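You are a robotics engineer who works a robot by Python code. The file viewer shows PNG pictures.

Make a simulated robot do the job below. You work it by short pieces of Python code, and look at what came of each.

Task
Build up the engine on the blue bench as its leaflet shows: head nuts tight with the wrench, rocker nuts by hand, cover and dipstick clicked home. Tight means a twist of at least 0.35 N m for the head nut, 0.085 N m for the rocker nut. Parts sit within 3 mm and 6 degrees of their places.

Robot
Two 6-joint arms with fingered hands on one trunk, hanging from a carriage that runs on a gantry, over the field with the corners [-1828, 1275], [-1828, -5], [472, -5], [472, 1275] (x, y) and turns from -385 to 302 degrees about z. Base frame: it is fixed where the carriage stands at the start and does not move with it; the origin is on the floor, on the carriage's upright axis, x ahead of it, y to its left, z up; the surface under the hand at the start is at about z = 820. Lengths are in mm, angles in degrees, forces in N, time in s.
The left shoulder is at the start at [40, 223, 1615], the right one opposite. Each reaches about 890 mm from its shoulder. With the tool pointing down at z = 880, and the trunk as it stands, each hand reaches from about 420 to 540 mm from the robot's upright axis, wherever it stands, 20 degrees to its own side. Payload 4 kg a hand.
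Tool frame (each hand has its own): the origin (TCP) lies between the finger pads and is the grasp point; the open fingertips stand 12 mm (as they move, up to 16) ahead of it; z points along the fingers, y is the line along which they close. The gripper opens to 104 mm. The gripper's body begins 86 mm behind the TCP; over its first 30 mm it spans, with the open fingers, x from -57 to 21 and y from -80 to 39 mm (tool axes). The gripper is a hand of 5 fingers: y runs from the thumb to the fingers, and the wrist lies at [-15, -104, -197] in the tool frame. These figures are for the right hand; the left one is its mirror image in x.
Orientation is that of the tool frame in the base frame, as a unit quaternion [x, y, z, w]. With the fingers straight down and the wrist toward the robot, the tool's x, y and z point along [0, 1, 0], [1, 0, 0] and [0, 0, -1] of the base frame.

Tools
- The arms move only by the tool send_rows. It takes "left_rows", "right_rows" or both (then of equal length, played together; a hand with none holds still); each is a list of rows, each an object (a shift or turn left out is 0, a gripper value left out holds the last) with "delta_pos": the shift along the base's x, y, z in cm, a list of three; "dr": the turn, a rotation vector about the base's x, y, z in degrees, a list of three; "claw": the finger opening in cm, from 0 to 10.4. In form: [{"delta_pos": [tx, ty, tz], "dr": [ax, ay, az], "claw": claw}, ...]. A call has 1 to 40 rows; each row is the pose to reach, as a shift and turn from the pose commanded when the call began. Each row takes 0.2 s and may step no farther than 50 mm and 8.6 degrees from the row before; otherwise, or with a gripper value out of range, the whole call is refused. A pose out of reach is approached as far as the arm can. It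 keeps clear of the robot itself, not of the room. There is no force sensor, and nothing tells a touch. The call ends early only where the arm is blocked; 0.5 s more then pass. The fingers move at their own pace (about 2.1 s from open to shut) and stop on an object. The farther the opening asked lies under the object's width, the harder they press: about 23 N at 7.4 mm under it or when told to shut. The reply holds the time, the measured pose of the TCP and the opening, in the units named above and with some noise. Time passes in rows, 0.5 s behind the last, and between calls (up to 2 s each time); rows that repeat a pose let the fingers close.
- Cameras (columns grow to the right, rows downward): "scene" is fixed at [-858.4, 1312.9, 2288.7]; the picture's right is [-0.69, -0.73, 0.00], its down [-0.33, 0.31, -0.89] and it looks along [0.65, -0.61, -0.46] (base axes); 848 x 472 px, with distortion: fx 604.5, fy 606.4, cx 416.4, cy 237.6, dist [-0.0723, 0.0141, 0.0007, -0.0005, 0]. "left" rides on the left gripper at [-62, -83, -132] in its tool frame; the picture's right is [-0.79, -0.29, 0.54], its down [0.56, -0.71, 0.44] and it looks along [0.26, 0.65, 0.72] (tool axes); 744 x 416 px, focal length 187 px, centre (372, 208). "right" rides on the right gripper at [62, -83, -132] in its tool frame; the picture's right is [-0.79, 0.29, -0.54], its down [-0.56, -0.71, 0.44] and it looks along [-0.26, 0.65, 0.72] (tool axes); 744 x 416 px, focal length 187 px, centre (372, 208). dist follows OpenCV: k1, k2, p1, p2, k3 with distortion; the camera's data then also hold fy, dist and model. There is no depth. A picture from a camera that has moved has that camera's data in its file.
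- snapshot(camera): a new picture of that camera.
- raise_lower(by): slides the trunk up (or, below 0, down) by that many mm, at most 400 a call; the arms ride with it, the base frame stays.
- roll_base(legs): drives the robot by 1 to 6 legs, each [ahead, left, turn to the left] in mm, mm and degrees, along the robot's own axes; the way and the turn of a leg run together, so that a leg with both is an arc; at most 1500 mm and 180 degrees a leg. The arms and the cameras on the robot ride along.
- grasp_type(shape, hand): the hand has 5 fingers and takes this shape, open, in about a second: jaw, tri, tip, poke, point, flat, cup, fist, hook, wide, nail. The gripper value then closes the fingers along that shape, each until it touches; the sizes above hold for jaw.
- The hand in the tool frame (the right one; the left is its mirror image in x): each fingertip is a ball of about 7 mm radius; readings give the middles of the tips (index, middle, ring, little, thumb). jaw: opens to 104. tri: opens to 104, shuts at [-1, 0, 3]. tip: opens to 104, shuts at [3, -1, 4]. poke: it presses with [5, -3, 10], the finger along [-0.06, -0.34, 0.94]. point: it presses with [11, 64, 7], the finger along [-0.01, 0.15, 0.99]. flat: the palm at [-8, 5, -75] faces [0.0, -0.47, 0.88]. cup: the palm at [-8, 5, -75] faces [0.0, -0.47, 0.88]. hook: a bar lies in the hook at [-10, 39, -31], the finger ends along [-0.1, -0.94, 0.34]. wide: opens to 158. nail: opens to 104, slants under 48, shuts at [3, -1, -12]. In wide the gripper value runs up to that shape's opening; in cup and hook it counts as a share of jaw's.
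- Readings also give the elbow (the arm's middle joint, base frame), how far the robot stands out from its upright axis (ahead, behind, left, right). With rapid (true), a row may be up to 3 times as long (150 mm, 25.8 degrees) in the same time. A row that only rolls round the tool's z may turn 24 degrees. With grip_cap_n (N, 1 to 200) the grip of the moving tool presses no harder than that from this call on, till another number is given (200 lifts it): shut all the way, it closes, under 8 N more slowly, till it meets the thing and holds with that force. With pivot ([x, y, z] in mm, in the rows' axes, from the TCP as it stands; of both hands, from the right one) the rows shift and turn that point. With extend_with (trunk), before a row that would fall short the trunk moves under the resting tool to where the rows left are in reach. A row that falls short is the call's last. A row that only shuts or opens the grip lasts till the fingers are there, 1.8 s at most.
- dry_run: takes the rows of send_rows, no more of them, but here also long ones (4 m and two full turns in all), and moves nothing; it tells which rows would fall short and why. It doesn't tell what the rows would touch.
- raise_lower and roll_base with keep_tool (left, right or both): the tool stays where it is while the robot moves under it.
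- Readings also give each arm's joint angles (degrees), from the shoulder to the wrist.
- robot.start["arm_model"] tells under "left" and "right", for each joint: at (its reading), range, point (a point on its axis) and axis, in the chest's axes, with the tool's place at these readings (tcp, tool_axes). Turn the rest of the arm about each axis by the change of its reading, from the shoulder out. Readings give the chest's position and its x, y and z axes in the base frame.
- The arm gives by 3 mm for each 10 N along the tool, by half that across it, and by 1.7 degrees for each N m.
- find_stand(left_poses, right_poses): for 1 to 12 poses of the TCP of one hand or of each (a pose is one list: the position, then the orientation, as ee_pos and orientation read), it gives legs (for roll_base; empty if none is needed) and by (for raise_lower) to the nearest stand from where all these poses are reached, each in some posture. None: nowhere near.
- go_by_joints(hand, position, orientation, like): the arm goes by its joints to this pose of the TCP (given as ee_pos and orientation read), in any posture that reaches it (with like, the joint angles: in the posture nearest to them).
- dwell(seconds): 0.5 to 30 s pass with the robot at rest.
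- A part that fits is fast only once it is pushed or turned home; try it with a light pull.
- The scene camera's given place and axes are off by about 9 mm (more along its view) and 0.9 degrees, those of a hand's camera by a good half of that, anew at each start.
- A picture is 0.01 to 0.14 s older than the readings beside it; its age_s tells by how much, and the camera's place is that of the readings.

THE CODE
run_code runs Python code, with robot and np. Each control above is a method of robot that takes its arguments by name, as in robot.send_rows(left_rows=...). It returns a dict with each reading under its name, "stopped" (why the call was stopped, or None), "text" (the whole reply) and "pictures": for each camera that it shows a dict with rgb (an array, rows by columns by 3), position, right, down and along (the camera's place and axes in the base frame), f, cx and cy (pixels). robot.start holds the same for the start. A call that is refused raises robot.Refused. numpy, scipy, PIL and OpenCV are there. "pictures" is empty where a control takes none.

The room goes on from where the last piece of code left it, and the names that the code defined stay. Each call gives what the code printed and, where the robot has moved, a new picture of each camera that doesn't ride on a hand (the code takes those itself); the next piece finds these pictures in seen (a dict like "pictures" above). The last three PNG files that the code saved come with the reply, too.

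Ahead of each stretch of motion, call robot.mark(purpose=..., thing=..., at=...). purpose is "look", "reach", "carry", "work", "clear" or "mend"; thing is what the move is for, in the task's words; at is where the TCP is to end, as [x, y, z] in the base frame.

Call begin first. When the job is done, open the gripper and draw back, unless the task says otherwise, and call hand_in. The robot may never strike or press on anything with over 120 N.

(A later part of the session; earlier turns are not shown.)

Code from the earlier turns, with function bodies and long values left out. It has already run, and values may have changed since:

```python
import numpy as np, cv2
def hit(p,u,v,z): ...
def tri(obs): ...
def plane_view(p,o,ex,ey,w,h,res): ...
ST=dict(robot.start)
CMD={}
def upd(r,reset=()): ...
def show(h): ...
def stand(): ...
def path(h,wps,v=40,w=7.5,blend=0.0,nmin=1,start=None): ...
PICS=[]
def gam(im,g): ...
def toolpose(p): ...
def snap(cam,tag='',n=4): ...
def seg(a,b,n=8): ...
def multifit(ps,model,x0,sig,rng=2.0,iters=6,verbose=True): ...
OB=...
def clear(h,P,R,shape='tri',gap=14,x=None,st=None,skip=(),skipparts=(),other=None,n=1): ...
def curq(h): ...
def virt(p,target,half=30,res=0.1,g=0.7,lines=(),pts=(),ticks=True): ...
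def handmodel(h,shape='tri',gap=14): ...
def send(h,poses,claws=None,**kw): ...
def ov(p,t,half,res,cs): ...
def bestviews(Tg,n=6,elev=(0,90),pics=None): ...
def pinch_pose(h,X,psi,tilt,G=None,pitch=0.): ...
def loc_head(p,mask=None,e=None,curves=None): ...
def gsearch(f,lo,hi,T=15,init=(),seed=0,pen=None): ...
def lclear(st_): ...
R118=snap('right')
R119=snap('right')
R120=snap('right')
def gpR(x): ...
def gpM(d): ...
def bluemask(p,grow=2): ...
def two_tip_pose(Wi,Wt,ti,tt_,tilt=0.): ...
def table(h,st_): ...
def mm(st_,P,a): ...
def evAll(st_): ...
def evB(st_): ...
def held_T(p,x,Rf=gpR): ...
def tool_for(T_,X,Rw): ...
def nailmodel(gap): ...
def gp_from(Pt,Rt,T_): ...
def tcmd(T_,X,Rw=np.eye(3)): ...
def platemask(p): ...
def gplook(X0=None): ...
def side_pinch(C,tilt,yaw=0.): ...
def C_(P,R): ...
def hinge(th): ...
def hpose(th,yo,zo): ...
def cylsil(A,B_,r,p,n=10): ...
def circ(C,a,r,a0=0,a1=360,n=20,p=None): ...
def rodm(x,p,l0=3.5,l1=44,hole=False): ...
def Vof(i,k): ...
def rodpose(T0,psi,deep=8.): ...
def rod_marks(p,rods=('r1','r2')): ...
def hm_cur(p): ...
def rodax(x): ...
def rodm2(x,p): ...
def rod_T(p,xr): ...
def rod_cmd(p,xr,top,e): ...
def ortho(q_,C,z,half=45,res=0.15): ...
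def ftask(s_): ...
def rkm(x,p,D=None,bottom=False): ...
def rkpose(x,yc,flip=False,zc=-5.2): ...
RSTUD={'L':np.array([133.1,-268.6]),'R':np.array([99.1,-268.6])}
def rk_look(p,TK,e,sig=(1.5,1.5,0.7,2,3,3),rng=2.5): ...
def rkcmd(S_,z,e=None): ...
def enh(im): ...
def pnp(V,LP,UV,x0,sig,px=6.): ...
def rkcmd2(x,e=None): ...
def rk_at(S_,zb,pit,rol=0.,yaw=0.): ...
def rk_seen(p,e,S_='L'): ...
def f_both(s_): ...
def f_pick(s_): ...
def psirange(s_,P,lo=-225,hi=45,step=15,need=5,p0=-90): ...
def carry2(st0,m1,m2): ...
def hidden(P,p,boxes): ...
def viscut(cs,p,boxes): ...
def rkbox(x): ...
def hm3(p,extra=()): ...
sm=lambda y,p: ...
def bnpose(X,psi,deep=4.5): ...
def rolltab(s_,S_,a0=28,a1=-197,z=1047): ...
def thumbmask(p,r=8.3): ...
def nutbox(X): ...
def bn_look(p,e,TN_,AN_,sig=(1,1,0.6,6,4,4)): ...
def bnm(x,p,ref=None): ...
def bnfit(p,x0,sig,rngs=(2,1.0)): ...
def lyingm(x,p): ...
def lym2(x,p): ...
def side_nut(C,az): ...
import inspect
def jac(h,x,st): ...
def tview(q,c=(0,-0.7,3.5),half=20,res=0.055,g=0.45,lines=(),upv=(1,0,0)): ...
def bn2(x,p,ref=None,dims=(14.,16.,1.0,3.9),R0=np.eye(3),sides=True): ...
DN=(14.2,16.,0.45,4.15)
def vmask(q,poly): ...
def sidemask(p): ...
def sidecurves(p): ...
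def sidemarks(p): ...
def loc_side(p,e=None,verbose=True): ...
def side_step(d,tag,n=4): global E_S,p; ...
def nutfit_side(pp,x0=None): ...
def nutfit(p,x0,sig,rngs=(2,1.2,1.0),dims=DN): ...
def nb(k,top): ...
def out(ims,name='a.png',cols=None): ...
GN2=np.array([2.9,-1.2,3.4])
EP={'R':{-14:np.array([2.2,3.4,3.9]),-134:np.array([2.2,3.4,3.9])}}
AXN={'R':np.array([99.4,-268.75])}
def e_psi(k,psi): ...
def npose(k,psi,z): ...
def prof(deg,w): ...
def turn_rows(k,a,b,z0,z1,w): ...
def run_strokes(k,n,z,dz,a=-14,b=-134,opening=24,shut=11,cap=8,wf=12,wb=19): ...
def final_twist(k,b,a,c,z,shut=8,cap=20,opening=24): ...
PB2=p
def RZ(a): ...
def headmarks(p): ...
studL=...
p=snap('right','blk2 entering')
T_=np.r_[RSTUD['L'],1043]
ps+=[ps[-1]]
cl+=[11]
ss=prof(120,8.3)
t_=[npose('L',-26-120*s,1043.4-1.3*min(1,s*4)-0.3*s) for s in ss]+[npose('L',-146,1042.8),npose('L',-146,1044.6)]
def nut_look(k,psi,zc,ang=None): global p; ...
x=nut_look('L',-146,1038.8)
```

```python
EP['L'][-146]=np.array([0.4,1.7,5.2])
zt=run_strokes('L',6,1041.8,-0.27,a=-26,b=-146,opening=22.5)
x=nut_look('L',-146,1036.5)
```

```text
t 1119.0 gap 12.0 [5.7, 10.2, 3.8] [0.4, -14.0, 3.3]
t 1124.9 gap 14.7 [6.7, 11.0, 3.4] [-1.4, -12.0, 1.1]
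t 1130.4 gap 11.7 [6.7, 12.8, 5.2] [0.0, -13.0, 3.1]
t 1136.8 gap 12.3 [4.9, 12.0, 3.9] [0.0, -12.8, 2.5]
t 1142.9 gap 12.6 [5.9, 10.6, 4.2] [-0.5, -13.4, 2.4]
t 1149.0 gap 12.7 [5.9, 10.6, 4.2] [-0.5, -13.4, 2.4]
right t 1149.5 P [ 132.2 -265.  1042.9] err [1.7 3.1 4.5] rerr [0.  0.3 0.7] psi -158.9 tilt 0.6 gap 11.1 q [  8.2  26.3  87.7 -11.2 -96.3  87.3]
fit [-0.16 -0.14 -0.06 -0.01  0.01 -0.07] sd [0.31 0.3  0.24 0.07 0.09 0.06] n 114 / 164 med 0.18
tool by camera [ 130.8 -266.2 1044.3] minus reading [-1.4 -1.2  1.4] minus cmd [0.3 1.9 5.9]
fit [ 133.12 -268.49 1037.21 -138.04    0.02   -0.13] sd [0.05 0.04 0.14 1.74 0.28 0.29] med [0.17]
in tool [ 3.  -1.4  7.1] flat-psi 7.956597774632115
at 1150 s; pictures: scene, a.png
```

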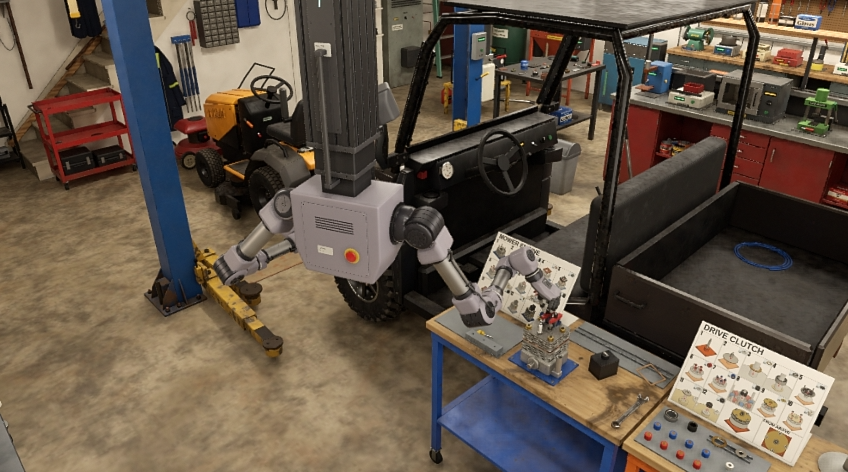

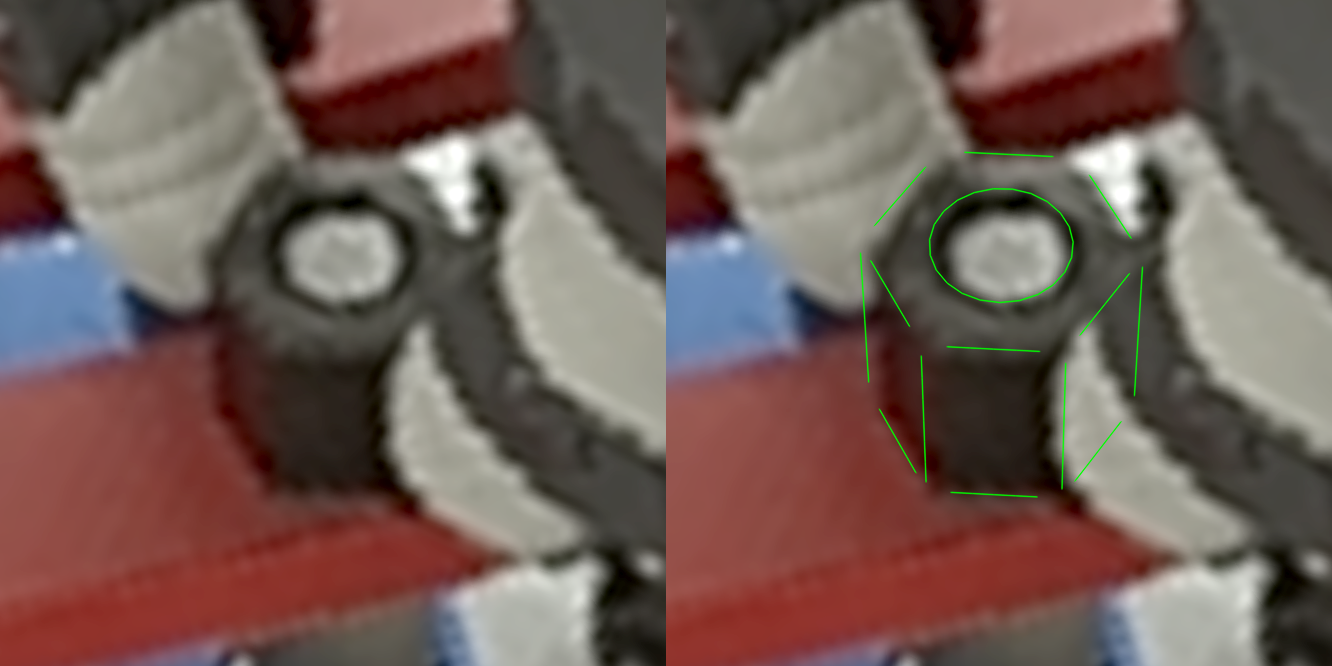

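```python
EP['L'][-146]=np.array([0.4,1.8,5.6])
zt=run_strokes('L',2,1040.2,-0.2,a=-26,b=-146,opening=22.5,cap=10,shut=10.5,wf=11)
x=nut_look('L',-146,1036.1)
```

```text
t 1155.6 gap 10.0 [5.9, 10.6, 4.2] [-0.1, -12.6, 3.3]
t 1161.8 gap 13.3 [6.8, 10.8, 3.3] [-2.2, -9.4, 1.8]
right t 1162.3 P [ 131.6 -261.4 1042.5] err [1.1 6.8 4.9] rerr [-0.1  0.3  0.4] psi -159.2 tilt 0.5 gap 12.4 q [  7.8  26.3  87.9 -11.4 -96.2  87.9]
fit [ 0.04  0.03 -0.1  -0.01  0.04  0.01] sd [0.31 0.3  0.23 0.07 0.09 0.07] n 127 / 189 med 0.17
tool by camera [ 129.5 -263.9 1042.5] minus reading [-2.1 -2.5 -0. ] minus cmd [-1.   4.3  4.9]
fit [ 133.1  -268.58 1035.91 -161.68    0.      0.24] sd [0.05 0.04 0.15 1.11 0.28 0.29] med [0.15]
in tool [ 5.7 -1.7  6.5] flat-psi -15.679506404558822
at 1162 s; pictures: scene, a.png
```

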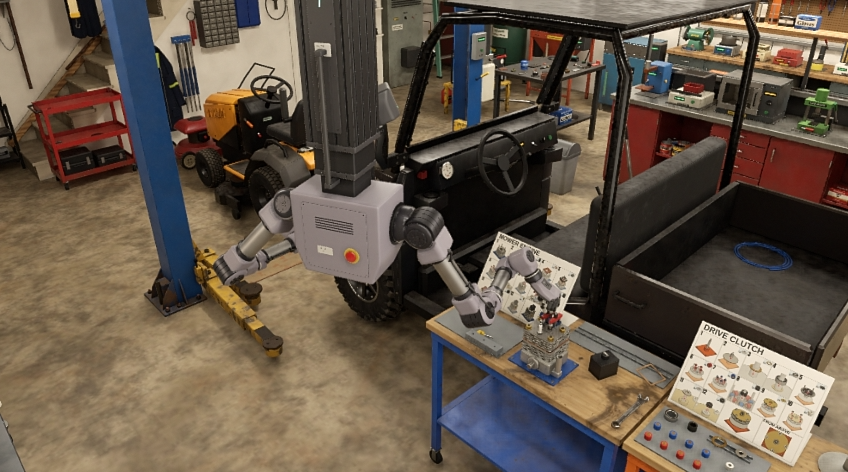

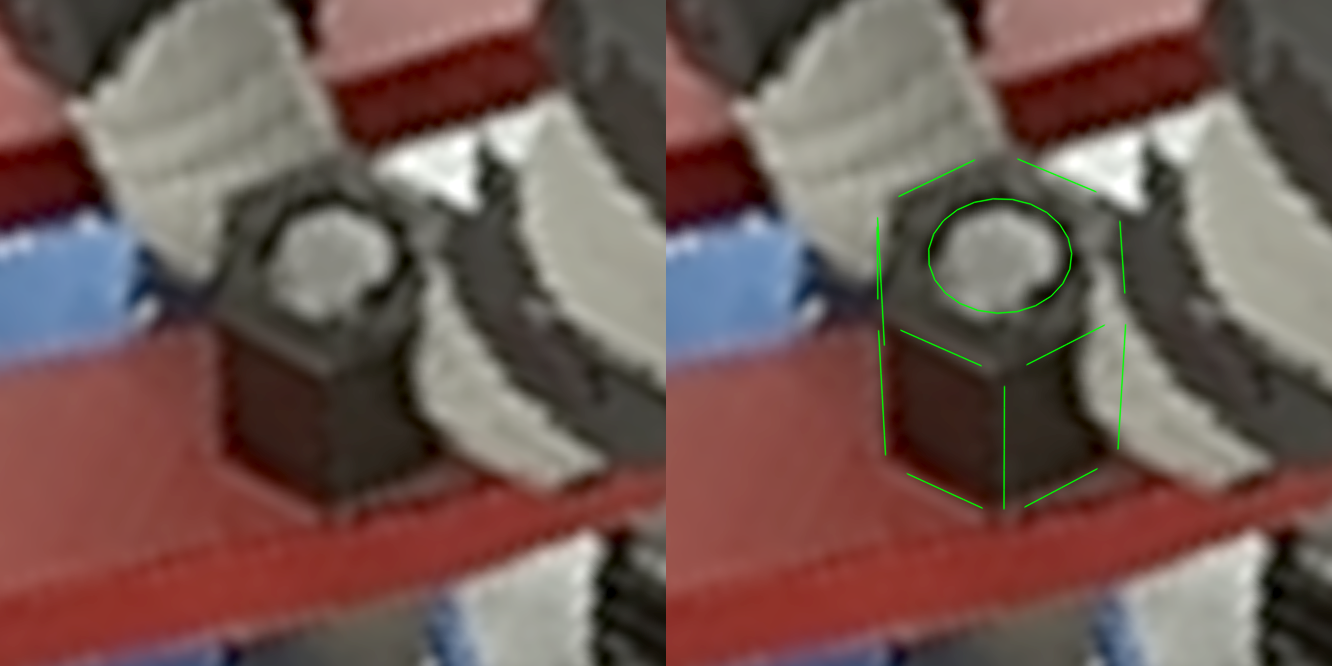

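```python
final_twist('L',-146,-105,-148,1039.6,opening=22.5)
x=nut_look('L',-148,1035.8,ang=-104)
```

```text
[[5.3, 11.9, 4.4], [-9.9, -2.1, -58.4], [-27.1, -3.7, -66.2], [-43.1, -7.2, -71.1], [-0.1, -11.8, 1.6]]
right t 1168.7 P [ 131.3 -261.3 1042. ] err [0.7 6.8 4.6] rerr [ 0.3 -0.   0.4] psi -161.2 tilt 0.6 gap 11.1 q [  8.7  26.1  86.9 -11.2 -97.4  88.9]
fit [0.01 0.   0.11 0.03 0.   0.04] sd [0.31 0.31 0.23 0.08 0.09 0.07] n 127 / 167 med 0.18
tool by camera [ 130.9 -263.6 1043.9] minus reading [-0.4 -2.3  1.9] minus cmd [0.3 4.5 6.5]
fit [ 133.1  -268.56 1035.81 -112.71   -0.      0.25] sd [0.05 0.05 0.16 1.41 0.28 0.29] med [0.18]
in tool [ 5.5 -0.5  8. ] flat-psi -24.706583791128693
at 1169 s; pictures: scene, a.png
```

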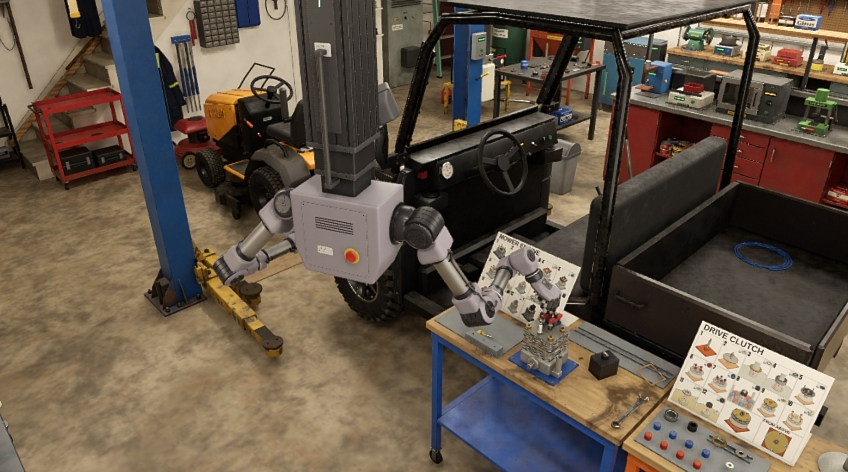

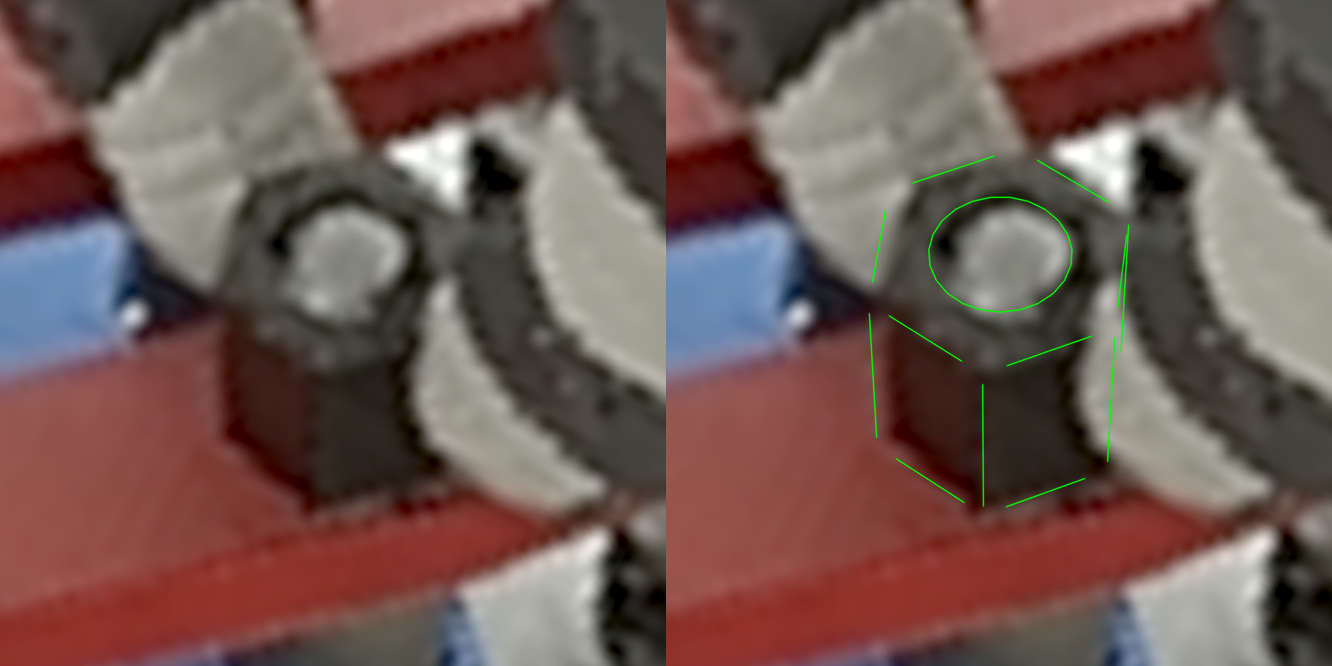

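```python
XNL=x;OB['bnL']=('c',np.r_[RSTUD['L'],1036.],np.array([8.2,8.]),None)
byid={q['id']:q for q in PICS}
ez=np.array([0,-0.58,1]);ez/=np.linalg.norm(ez);o=np.array([604,-398.4-0.58*(1085-830),1085])
def leafpart(p,u0,v0,w,h,res): return gam(plane_view(p,o+np.array([-1,0,0])*u0-ez*v0,[-1,0,0],-ez,w,h,res),0.9)
out([leafpart(PB2,325,200,95,95,0.13),leafpart(byid[337],245,200,95,95,0.13)])
print(bestviews([-203,-475,828],10));print(bestviews([-70,-362,887],10))
for T_ in ([560,-415,860],[475,-415,860],[390,-415,860]): print(bestviews(T_,6,elev=(-30,90)))
```

```text
[(149, 282, 26, 60), (173, 281, 35, 60), (214, 283, 47, 67), (234, 268, 49, 18), (310, 218, 17, 86), (311, 219, 18, 85), (314, 217, 18, 86), (327, 77, 26, 88), (329, 76, 26, 88), (334, 75, 26, 88)]
[(134, 107, 70, 118), (149, 108, 70, 135), (163, 118, 60, -180), (174, 105, 75, 120), (176, 120, 64, 176), (176, 269, 67, 20), (178, 110, 57, -176), (182, 270, 65, 17), (197, 122, 69, 170), (197, 267, 65, -29)]
[(178, 168, 32, 101), (178, 169, 32, 101), (197, 167, 35, 101), (212, 183, 29, 137), (213, 184, 29, 137), (224, 182, 31, 137)]
[(207, 183, 35, 120), (207, 184, 35, 120), (210, 20, 30, 94), (213, 12, 32, 146), (219, 182, 38, 120), (224, 19, 35, 94)]
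[(160, 12, 43, 124), (175, 11, 48, 124), (186, 13, 51, 124), (191, 20, 29, 70), (206, 19, 34, 70), (208, 183, 39, 94)]
at 1169 s; pictures: a.png
```

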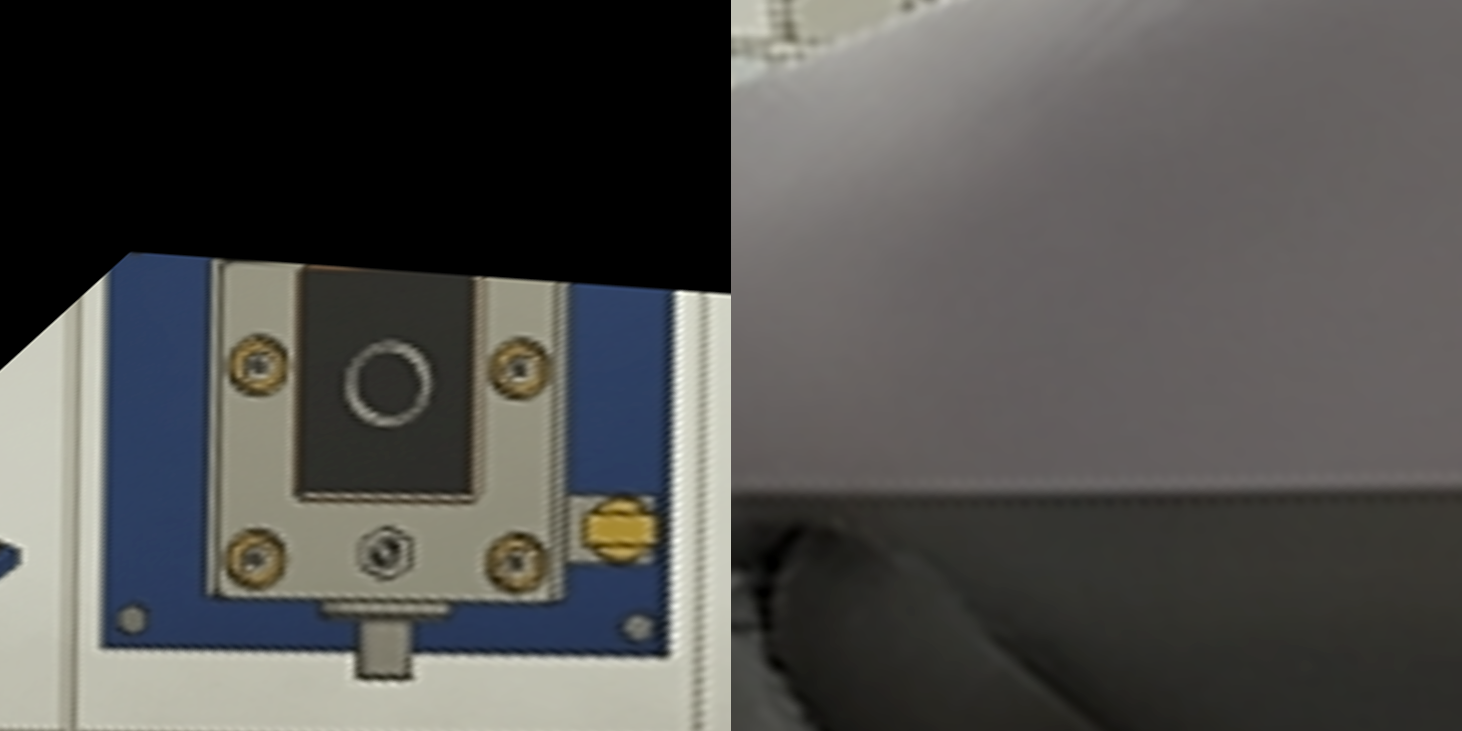

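```python
TG=np.array([-203,-475,828.])
ids=[282,281,283,268,351,118]
for i in ids: q=byid[i];print(i,q['cam'],q['tag'],q['position'],q['d'])
out([virt(byid[i],TG,half=70,res=0.28,g=0.8) for i in ids],cols=3)
out([leafpart(byid[168],0,200,170,95,0.12)],'b.png')
```

```text
282 right  [-104.5 -301.1  925.7] [0. 0. 0. 0. 0. 0.]
281 right  [ -99.7 -293.7  972.7] [0. 0. 0. 0. 0. 0.]
283 right  [-128.3 -302.  1032.5] [0. 0. 0. 0. 0. 0.]
268 right  [  13.5 -405.1 1086.1] [ 1.6 -0.8 -1.   0.4  0.  -0.1]
351 right side hover [  41.8 -132.2 1163.6] [-4.4 -4.9  2.2  1.4 -0.4  0.4]
118 right  [-161.9 -362.3 1047.1] [0. 0. 0. 0. 0. 0.]
at 1169 s; pictures: a.png, b.png
```

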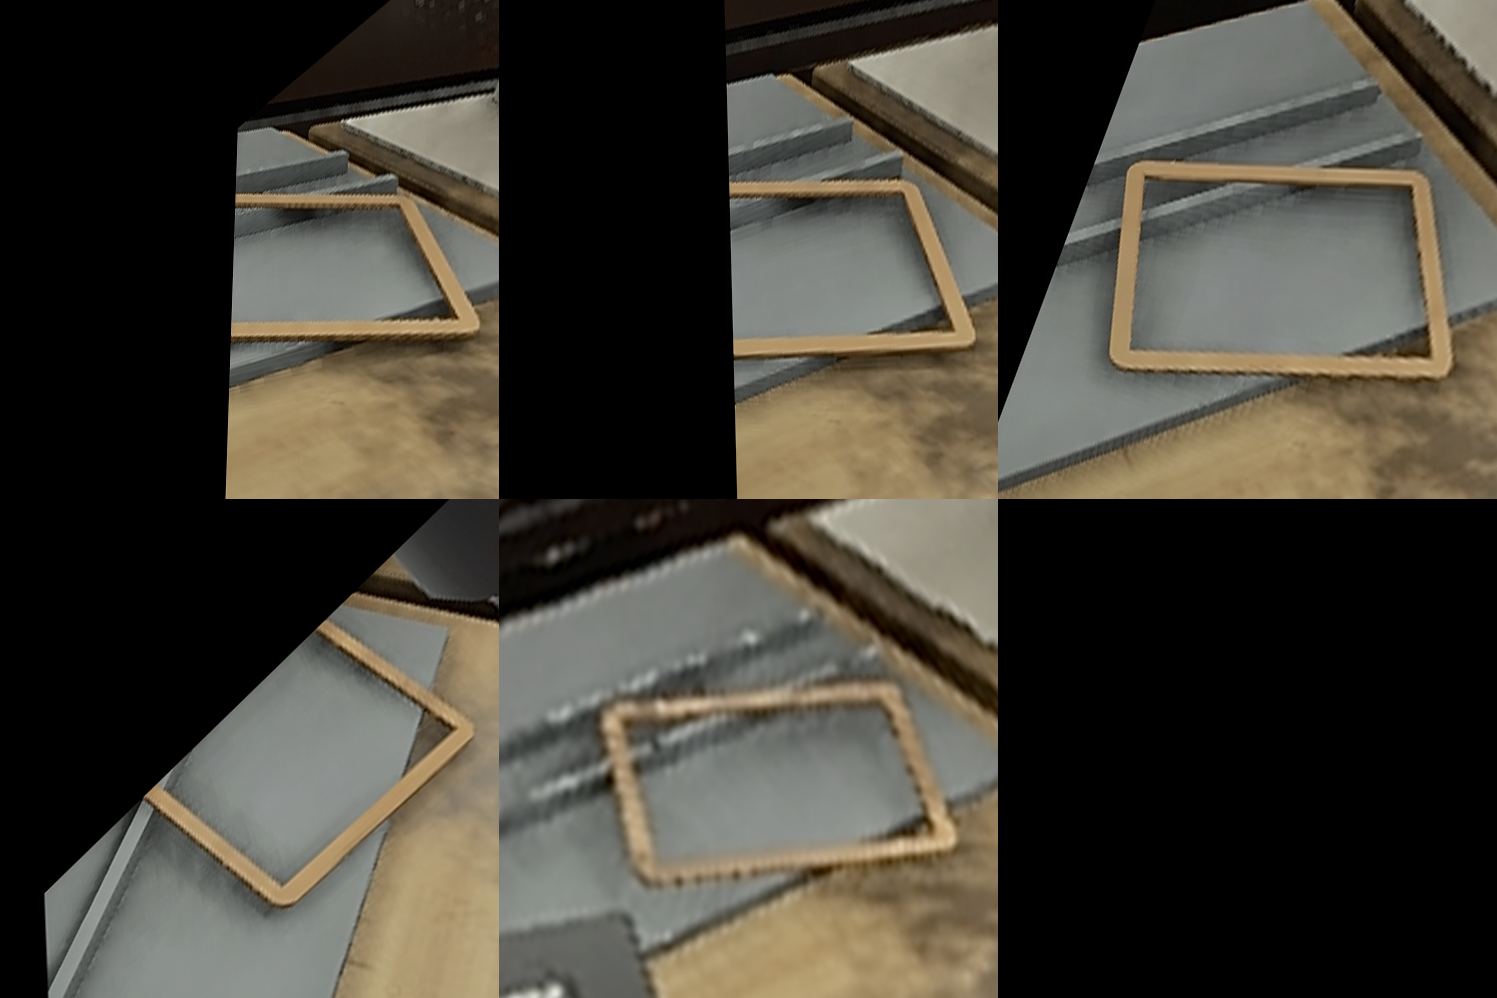

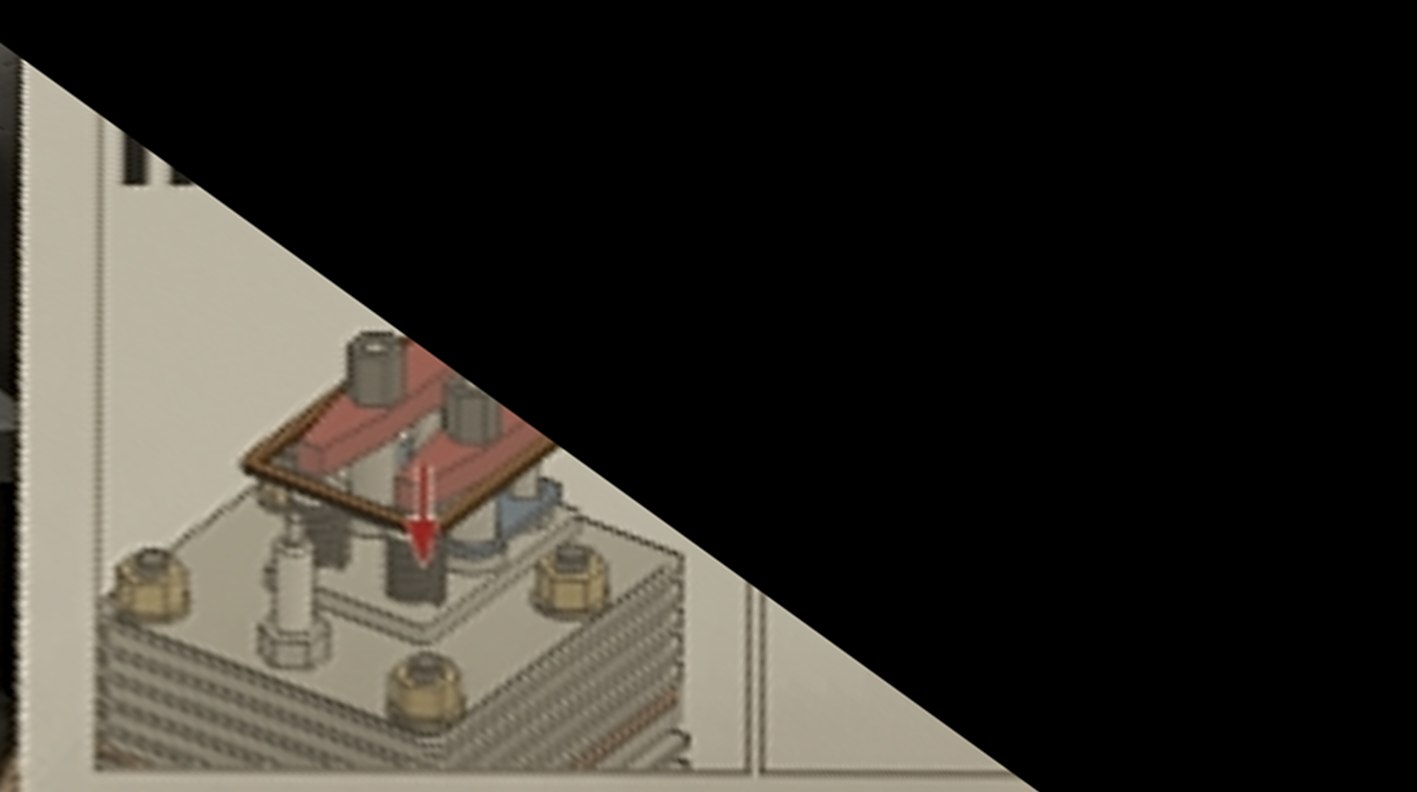

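```python
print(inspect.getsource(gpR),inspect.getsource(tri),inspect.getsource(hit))
print(R118['id'],R119['id'],R120['id'],[ (q['position'],q['d']) for q in (R118,R119,R120)])
out([virt(q,TG,half=70,res=0.28,g=0.8) for q in (R118,R119,R120)]+[virt(byid[i],TG,half=70,res=0.28,g=0.8) for i in (218,77,283)],cols=3)
```

```text
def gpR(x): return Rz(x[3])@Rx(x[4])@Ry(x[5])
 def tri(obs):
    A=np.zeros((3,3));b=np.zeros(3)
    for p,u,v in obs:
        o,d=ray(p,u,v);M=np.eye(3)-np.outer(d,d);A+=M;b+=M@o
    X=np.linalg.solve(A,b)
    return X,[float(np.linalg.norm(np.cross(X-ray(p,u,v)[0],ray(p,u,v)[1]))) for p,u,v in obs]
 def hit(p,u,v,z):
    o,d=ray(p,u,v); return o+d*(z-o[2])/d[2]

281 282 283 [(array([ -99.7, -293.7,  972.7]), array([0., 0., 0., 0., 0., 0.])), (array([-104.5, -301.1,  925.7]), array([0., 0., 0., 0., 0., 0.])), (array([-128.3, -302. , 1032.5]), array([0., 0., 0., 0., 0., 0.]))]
at 1169 s; pictures: a.png
```

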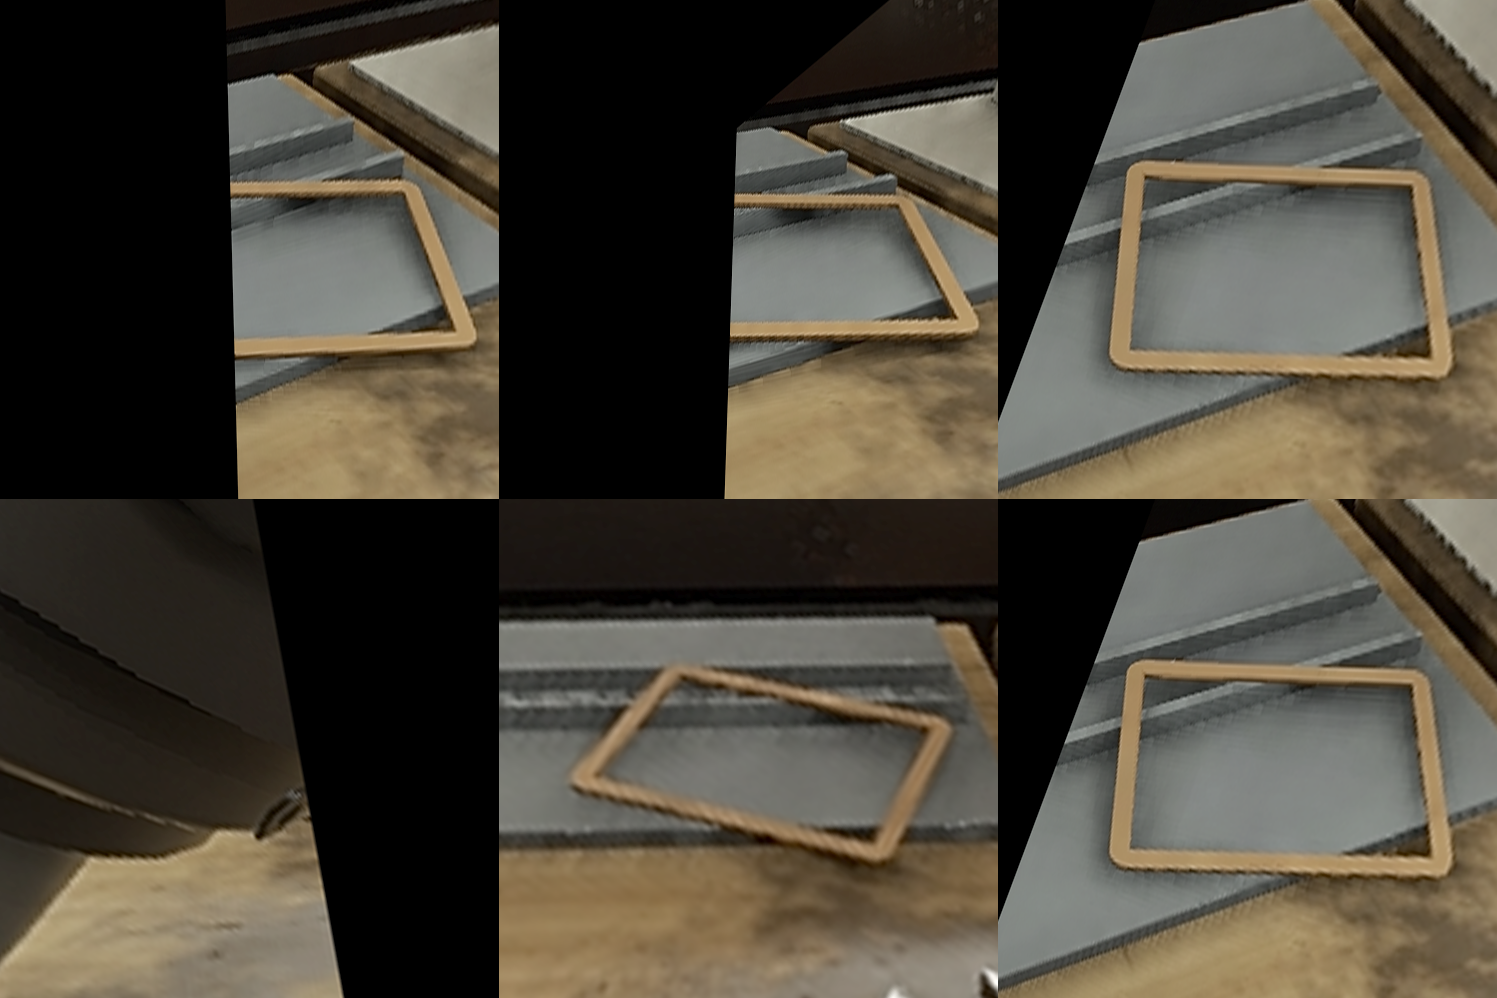

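```python
q=byid[283];virt(q,TG,half=70,res=0.28)
LP=[(43.7,-34.5,0),(-43.7,-34.5,0),(-43.7,34.5,0),(43.7,34.5,0)]
UV=[(129,160),(430,170),(455,378),(110,366)]
xg=pnp(q['V'],LP,UV,[-203,-475,831,-22,-8,0],[10,10,3,20,10,10],px=2)
def gkm(x,p,D,edge=True):
    """frame; local x along the long side; x[:3] is the centre of the top face"""
    L,W,b,th=D;R=gpR(x);cs=[];c=(p['position']-x[:3])@R
    for s in (-1,1):
        for hw,hl,sg in ((W/2,L/2-5,1),(W/2-b,L/2-b-1.5,-1)):
            z=-th if (edge and sg*s*(c[1]-s*hw)>0) else 0
            cs.append(seg((-hl,s*hw,z),(hl,s*hw,z),22))
        for hl,hw,sg in ((L/2,W/2-5,1),(L/2-b,W/2-b-1.5,-1)):
            z=-th if (edge and sg*s*(c[0]-s*hl)>0) else 0
            cs.append(seg((s*hl,-hw,z),(s*hl,hw,z),18))
    return [(x[:3]+c_@R.T,0) for c_ in cs]
DG=[87.5,69,5.5,1.5]
gv=[byid[i] for i in (281,282,283,268,77)]
out([ov(q,TG,70,0.28,gkm(xg,q,DG,False)) for q in gv],cols=3)
```

```text
pnp [-208.1 -464.7  831.6  -23.8   -6.5   -2.7] sd [0.5 0.9 1.1 0.5 0.8 0.9] res 1.7873784574515525
at 1169 s; pictures: a.png
```

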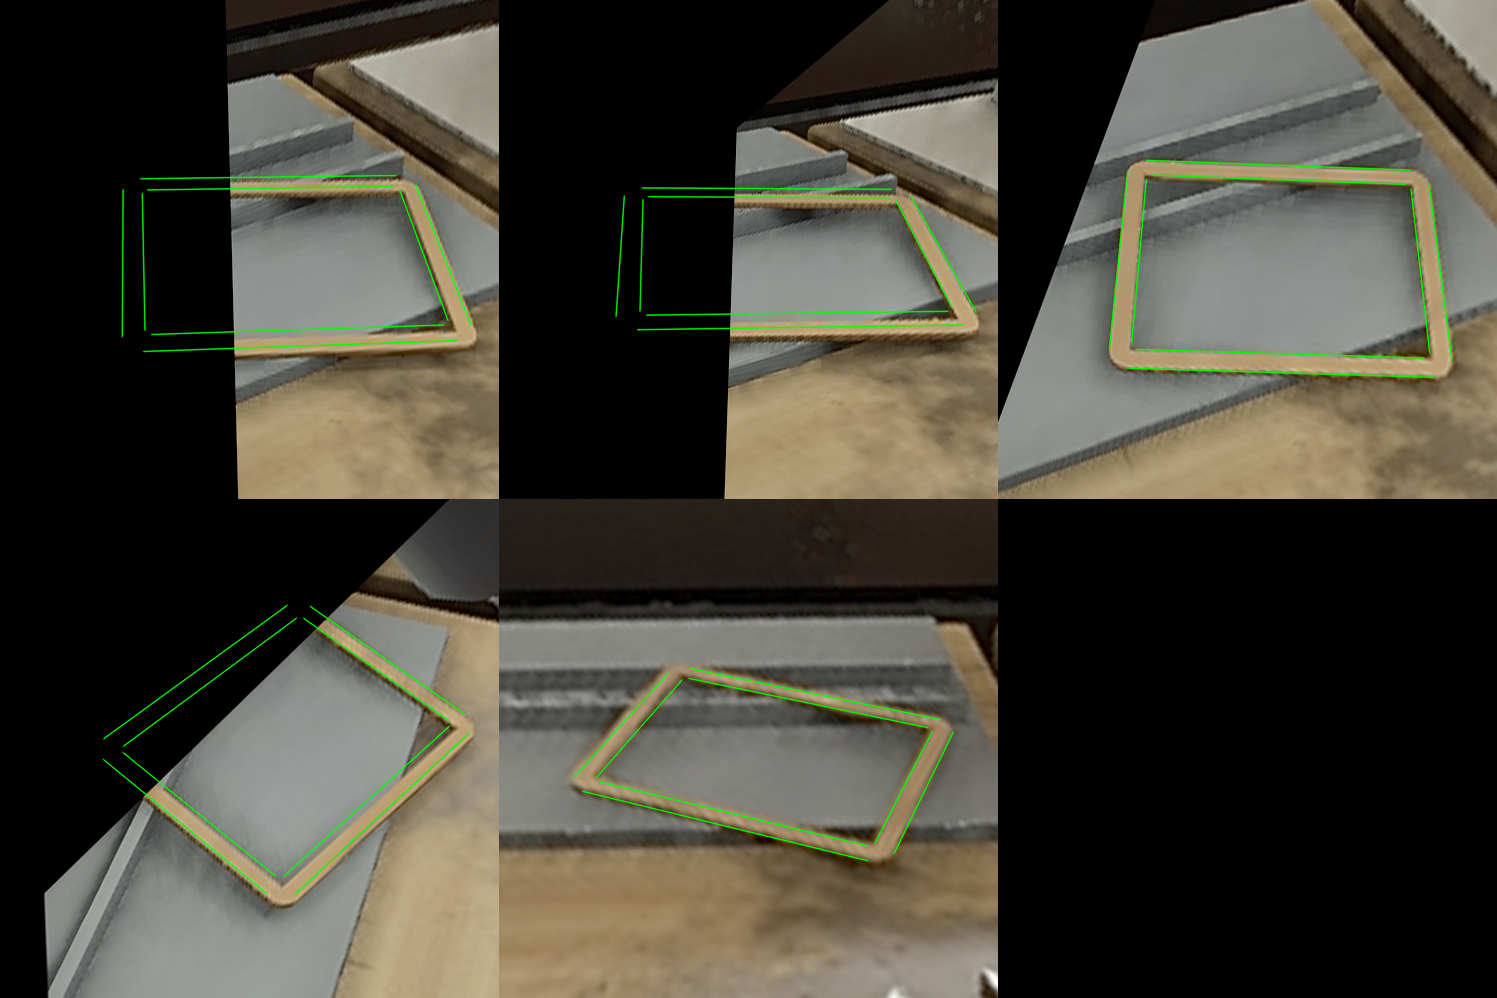

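```python
idx={q['id']:i for i,q in enumerate(gv)}
def gmodel(y,p):
    s=y[10+3*idx[p['id']]:13+3*idx[p['id']]]
    return [(c+s,0) for c,_ in gkm(y[:6],p,y[6:10])]
y=np.r_[-209.3,-467.5,828.3,-23.8,-6.5,-2.7,88.3,69.5,5.5,1.5,np.zeros(15)]
y[10+9:10+12]=[1.5,3,0];y[10+12:]=[1.5,3,3]
sg=[3,3,3,2,2,2,1.5,1.5,0.7,0.5]+[0.6]*9+[2]*6
for q in gv: q['mask']=None
for r_ in (3,2,1.2): y=multifit(gv,gmodel,y,sg,rng=r_)
out([ov(q,TG,70,0.28,gmodel(y,q)) for q in gv],cols=3);YG=y
R_=gpR(y);print([(y[:3]+R_@np.array([a*y[6]/2,b*y[7]/2,0])) for a,b in ((1,-1),(-1,-1),(-1,1),(1,1))])
```

```text
fit [-208.94 -465.35  829.63  -23.68   -7.01   -2.91   88.44   68.5     5.      0.22   -0.08    1.08    0.22   -0.04    0.21   -0.36    0.28   -0.6     0.37
    0.06    1.43   -0.62    1.39   -2.06    1.61] sd [0.6  0.88 0.8  0.06 0.14 0.1  0.42 0.36 0.05 0.07 0.38 0.38 0.38 0.39 0.39 0.43 0.38 0.38 0.44 0.76 0.64 0.76 0.56 0.94 0.47] med [0.1  0.1  0.11 0.1  0.11]
fit [-208.79 -465.16  829.81  -23.69   -7.     -2.95   88.41   68.45    4.99    0.21    0.09    1.28    0.4    -0.08    0.18   -0.42    0.17   -0.69    0.31
    0.02    1.28   -0.66    1.15   -2.83    1.16] sd [0.6  0.87 0.8  0.05 0.14 0.09 0.42 0.35 0.05 0.07 0.38 0.38 0.38 0.39 0.39 0.43 0.38 0.38 0.44 0.76 0.64 0.75 0.55 0.92 0.46] med [0.11 0.1  0.11 0.1  0.11]
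fit [-208.71 -465.08  829.88  -23.68   -6.99   -2.97   88.41   68.45    4.99    0.19    0.16    1.34    0.46   -0.07    0.2    -0.44    0.11   -0.73    0.28
    0.04    1.22   -0.62    1.05   -3.14    0.98] sd [0.6  0.87 0.8  0.05 0.13 0.09 0.42 0.35 0.05 0.07 0.38 0.38 0.38 0.39 0.39 0.43 0.38 0.38 0.44 0.76 0.64 0.75 0.55 0.92 0.45] med [0.12 0.09 0.12 0.11 0.12]
[array([-181.8, -513.7,  836.3]), array([-262.9, -478.7,  831.8]), array([-235.6, -416.5,  823.4]), array([-154.5, -451.4,  828. ])]
at 1169 s; pictures: a.png
```

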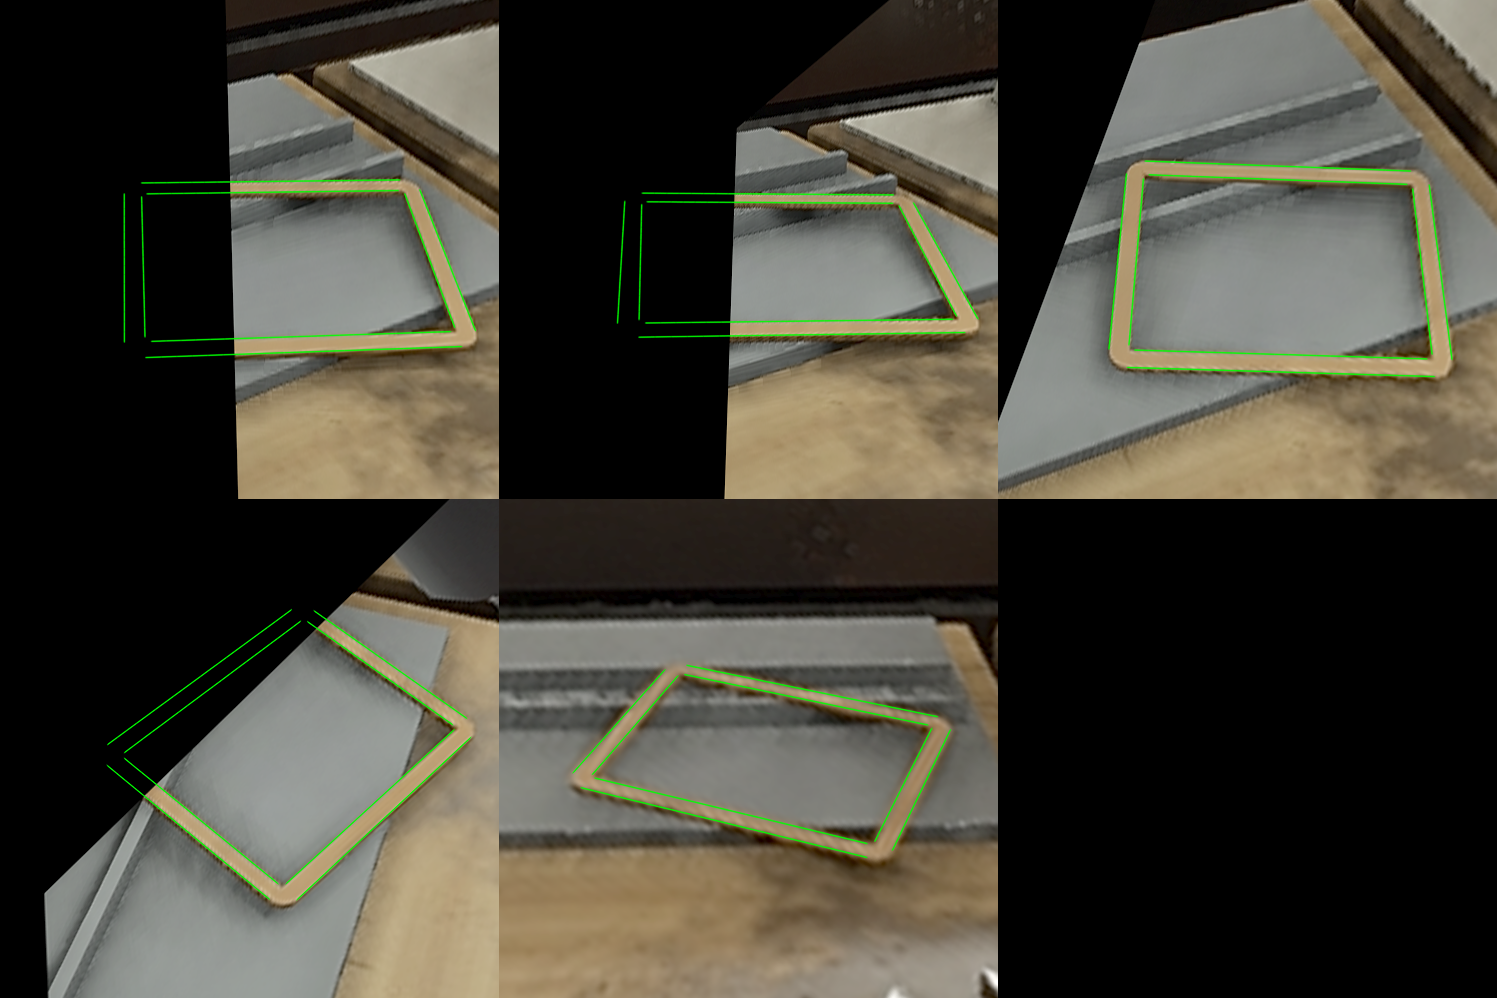

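```python
ims=[]
for i in (61,62,63,65,210,292,296,297):
    q=byid[i];Pt_,Rt_=toolpose(q);ims.append(virt(q,Pt_+Rt_@[0,0,-8],half=48,res=0.26,g=0.7))
out(ims,cols=4)
```

```text
at 1169 s; pictures: a.png
```

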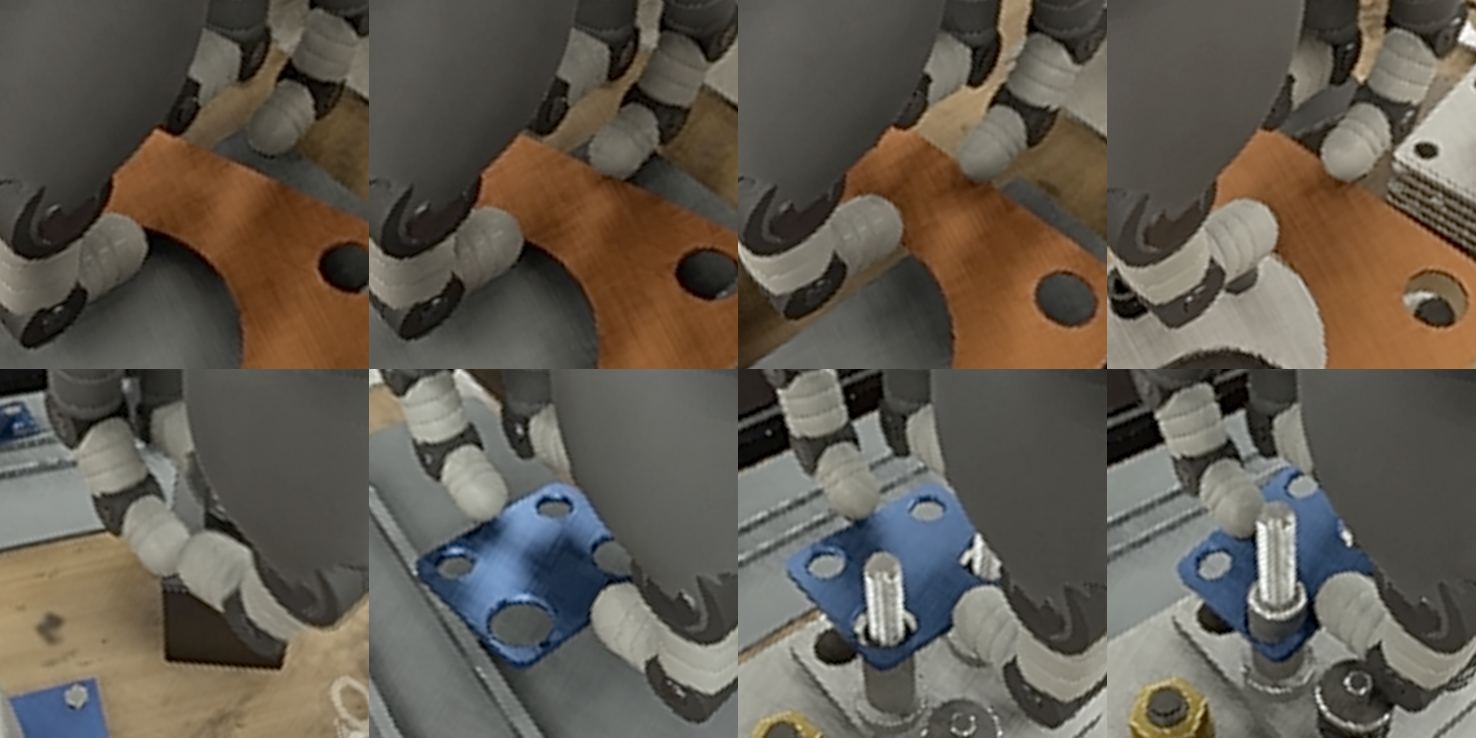

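```python
xl=curq('left');HL=handmodel('left','tip',0);st0=np.array(stand());print(st0,xl,lclear(tuple(st0)))
def fG(s):
    ms=[];xs=[]
    for P,a in (((-247,-448,815),-40),((116,-224,1075),-106),((116,-224,990),-106),((116,-266,990),-75),((116,-266,990),-130),((-70,-362,868),-20),((116,-266,1030),0),((116,-266,1120),0)):
        m,x=mm(s,P,a);ms.append(m);xs.append(x if x is not None else np.zeros(6))
    return ms,xs
def penG(s): return max(0,60-lclear(tuple(s))[0])*0.5+np.linalg.norm(s[:2]-st0[:2])*0.01+abs(s[2]-st0[2])*0.03+abs(s[3]-st0[3])*0.02
resG=gsearch(fG,[-100,0,-110,1330],[460,400,-20,1560],T=40,init=[(215,70,-59,1410),(37,268,-37,1493),(200,150,-66,1450)],pen=penG)
```

```text
[ 460.5  348.   -66.1 1497.9] [-24.6  41.8 123.8  22.9 -35.9  24.4] (486.0, 'table', 'indextip')
600 -1.1 [ -92.  326.  -33. 1406.] [ 7.  7.  8. 20.  9. 27. 36. 29.] [[3, 53, 34, 104, -40, -67], [19, -4, 105, -41, -107, 55], [12, -4, 98, -39, -96, 64], [9, 8, 104, -16, -84, 40], [22, 1, 82, -38, -106, 86], [-13, 52, 83, 71, -39, -29], [8, 38, 108, 54, -78, -20], [14, 46, 115, 62, -84, -10]]
600 -1.3 [ -66.  305.  -32. 1415.] [ 9.  7.  8. 22.  7. 18. 29. 21.] [[-8, 55, 38, 116, -36, -71], [13, -4, 113, -42, -108, 55], [6, -3, 104, -39, -96, 65], [1, 10, 110, -15, -85, 43], [16, 2, 91, -37, -108, 86], [-24, 56, 88, 74, -30, -26], [-3, 47, 115, 57, -68, -14], [-1, 63, 123, 68, -67, -2]]
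at 1169 s; pictures: none, as the robot has not moved
```

```python
def fG2(s,dz=-90):
    ms=[];xs=[];s2=(*s[:3],s[3]+dz)
    for P,a,ss in (((-247,-448,815),-40,s2),((116,-224,1075),-106,s),((116,-224,990),-106,s),((116,-266,990),-75,s),((116,-266,990),-120,s),((-70,-362,868),-20,s),((116,-266,1030),0,s),((116,-266,1120),0,s)):
        m,x=mm(ss,P,a);ms.append(m);xs.append(x if x is not None else np.zeros(6))
    return ms,xs
resG=gsearch(fG2,[-100,0,-110,1380],[460,400,-20,1600],T=35,init=[(215,70,-59,1480),(37,268,-37,1493),(200,150,-66,1450),(100,220,-50,1480)],pen=penG)
def fG3(s):
    ms=[];xs=[]
    for P,a in (((-247,-448,815),-40),((116,-224,1075),-106),((116,-224,990),-106),((116,-266,990),-85),((-70,-362,868),-20),((116,-266,1030),0),((116,-266,1120),0)):
        m,x=mm(s,P,a);ms.append(m);xs.append(x if x is not None else np.zeros(6))
    return ms,xs
resG3=gsearch(fG3,[-100,0,-110,1330],[460,400,-20,1560],T=30,init=[(215,70,-59,1410),(37,268,-37,1410),(200,150,-66,1450),(100,220,-50,1400)],pen=penG)
```

```text
707 6.5 [-100.  307.  -25. 1494.] [14. 14. 13. 25. 18. 16. 38. 27.] [[-25, 60, 47, 132, -28, -70], [6, 2, 105, -35, -101, 70], [2, 2, 93, -34, -89, 79], [-3, 13, 98, -16, -72, 55], [10, 6, 83, -31, -95, 91], [-17, 47, 71, 81, -28, -42], [-8, 44, 106, 53, -57, -17], [-12, 61, 117, 60, -54, -2]]
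707 6.3 [ -83.  303.  -26. 1493.] [13. 13. 13. 25. 18. 16. 36. 25.] [[-25, 61, 46, 134, -29, -72], [4, 2, 107, -35, -101, 69], [0, 1, 95, -35, -88, 78], [-5, 13, 100, -16, -72, 54], [8, 6, 86, -31, -95, 90], [-19, 47, 72, 82, -28, -43], [-11, 45, 108, 54, -56, -17], [-16, 65, 119, 61, -50, -1]]
510 -2.4 [  12.  297.  -39. 1392.] [ 5.  5.  6. 19. 18. 23. 16.] [[2, 56, 30, 112, -46, -78], [11, -6, 122, -43, -109, 44], [1, -6, 114, -40, -96, 55], [0, 7, 117, -19, -90, 43], [-27, 63, 90, 85, -30, -35], [-7, 55, 121, 65, -65, -14], [-11, 84, 128, 80, -48, -1]]
510 -2.9 [ -16.  304.  -37. 1390.] [ 9.  5.  6. 19. 18. 25. 18.] [[-5, 57, 39, 113, -41, -71], [13, -5, 118, -43, -110, 47], [4, -5, 111, -40, -98, 57], [3, 7, 114, -20, -91, 44], [-26, 62, 91, 81, -30, -30], [-3, 52, 119, 63, -68, -14], [-1, 70, 126, 75, -64, -3]]
at 1169 s; pictures: none, as the robot has not moved
```

```python
TC=np.array([-70.3,-362.5,870.])
ids=[107,108,118,120,269,270,281,282]
for i in ids: q=byid[i];print(i,q['cam'],q['position'],q['d'])
out([virt(byid[i],TC,half=68,res=0.37,g=0.5) for i in ids],cols=4)
```

```text
107 left [ -99.6 -307.4 1054.4] [0. 0. 0. 0. 0. 0.]
108 left [-116.5 -314.7 1065.8] [0. 0. 0. 0. 0. 0.]
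118 right [-161.9 -362.3 1047.1] [0. 0. 0. 0. 0. 0.]
120 right [-155.9 -355.5 1066.5] [0. 0. 0. 0. 0. 0.]
269 right [  11.4 -331.9 1091.7] [ 0.8 -1.1 -1.   0.4  0.1 -0.2]
270 right [  21.7 -333.7 1091.8] [ 1.1 -1.2  0.   0.3  0.1  0.1]
281 right [ -99.7 -293.7  972.7] [0. 0. 0. 0. 0. 0.]
282 right [-104.5 -301.1  925.7] [0. 0. 0. 0. 0. 0.]
at 1169 s; pictures: a.png
```

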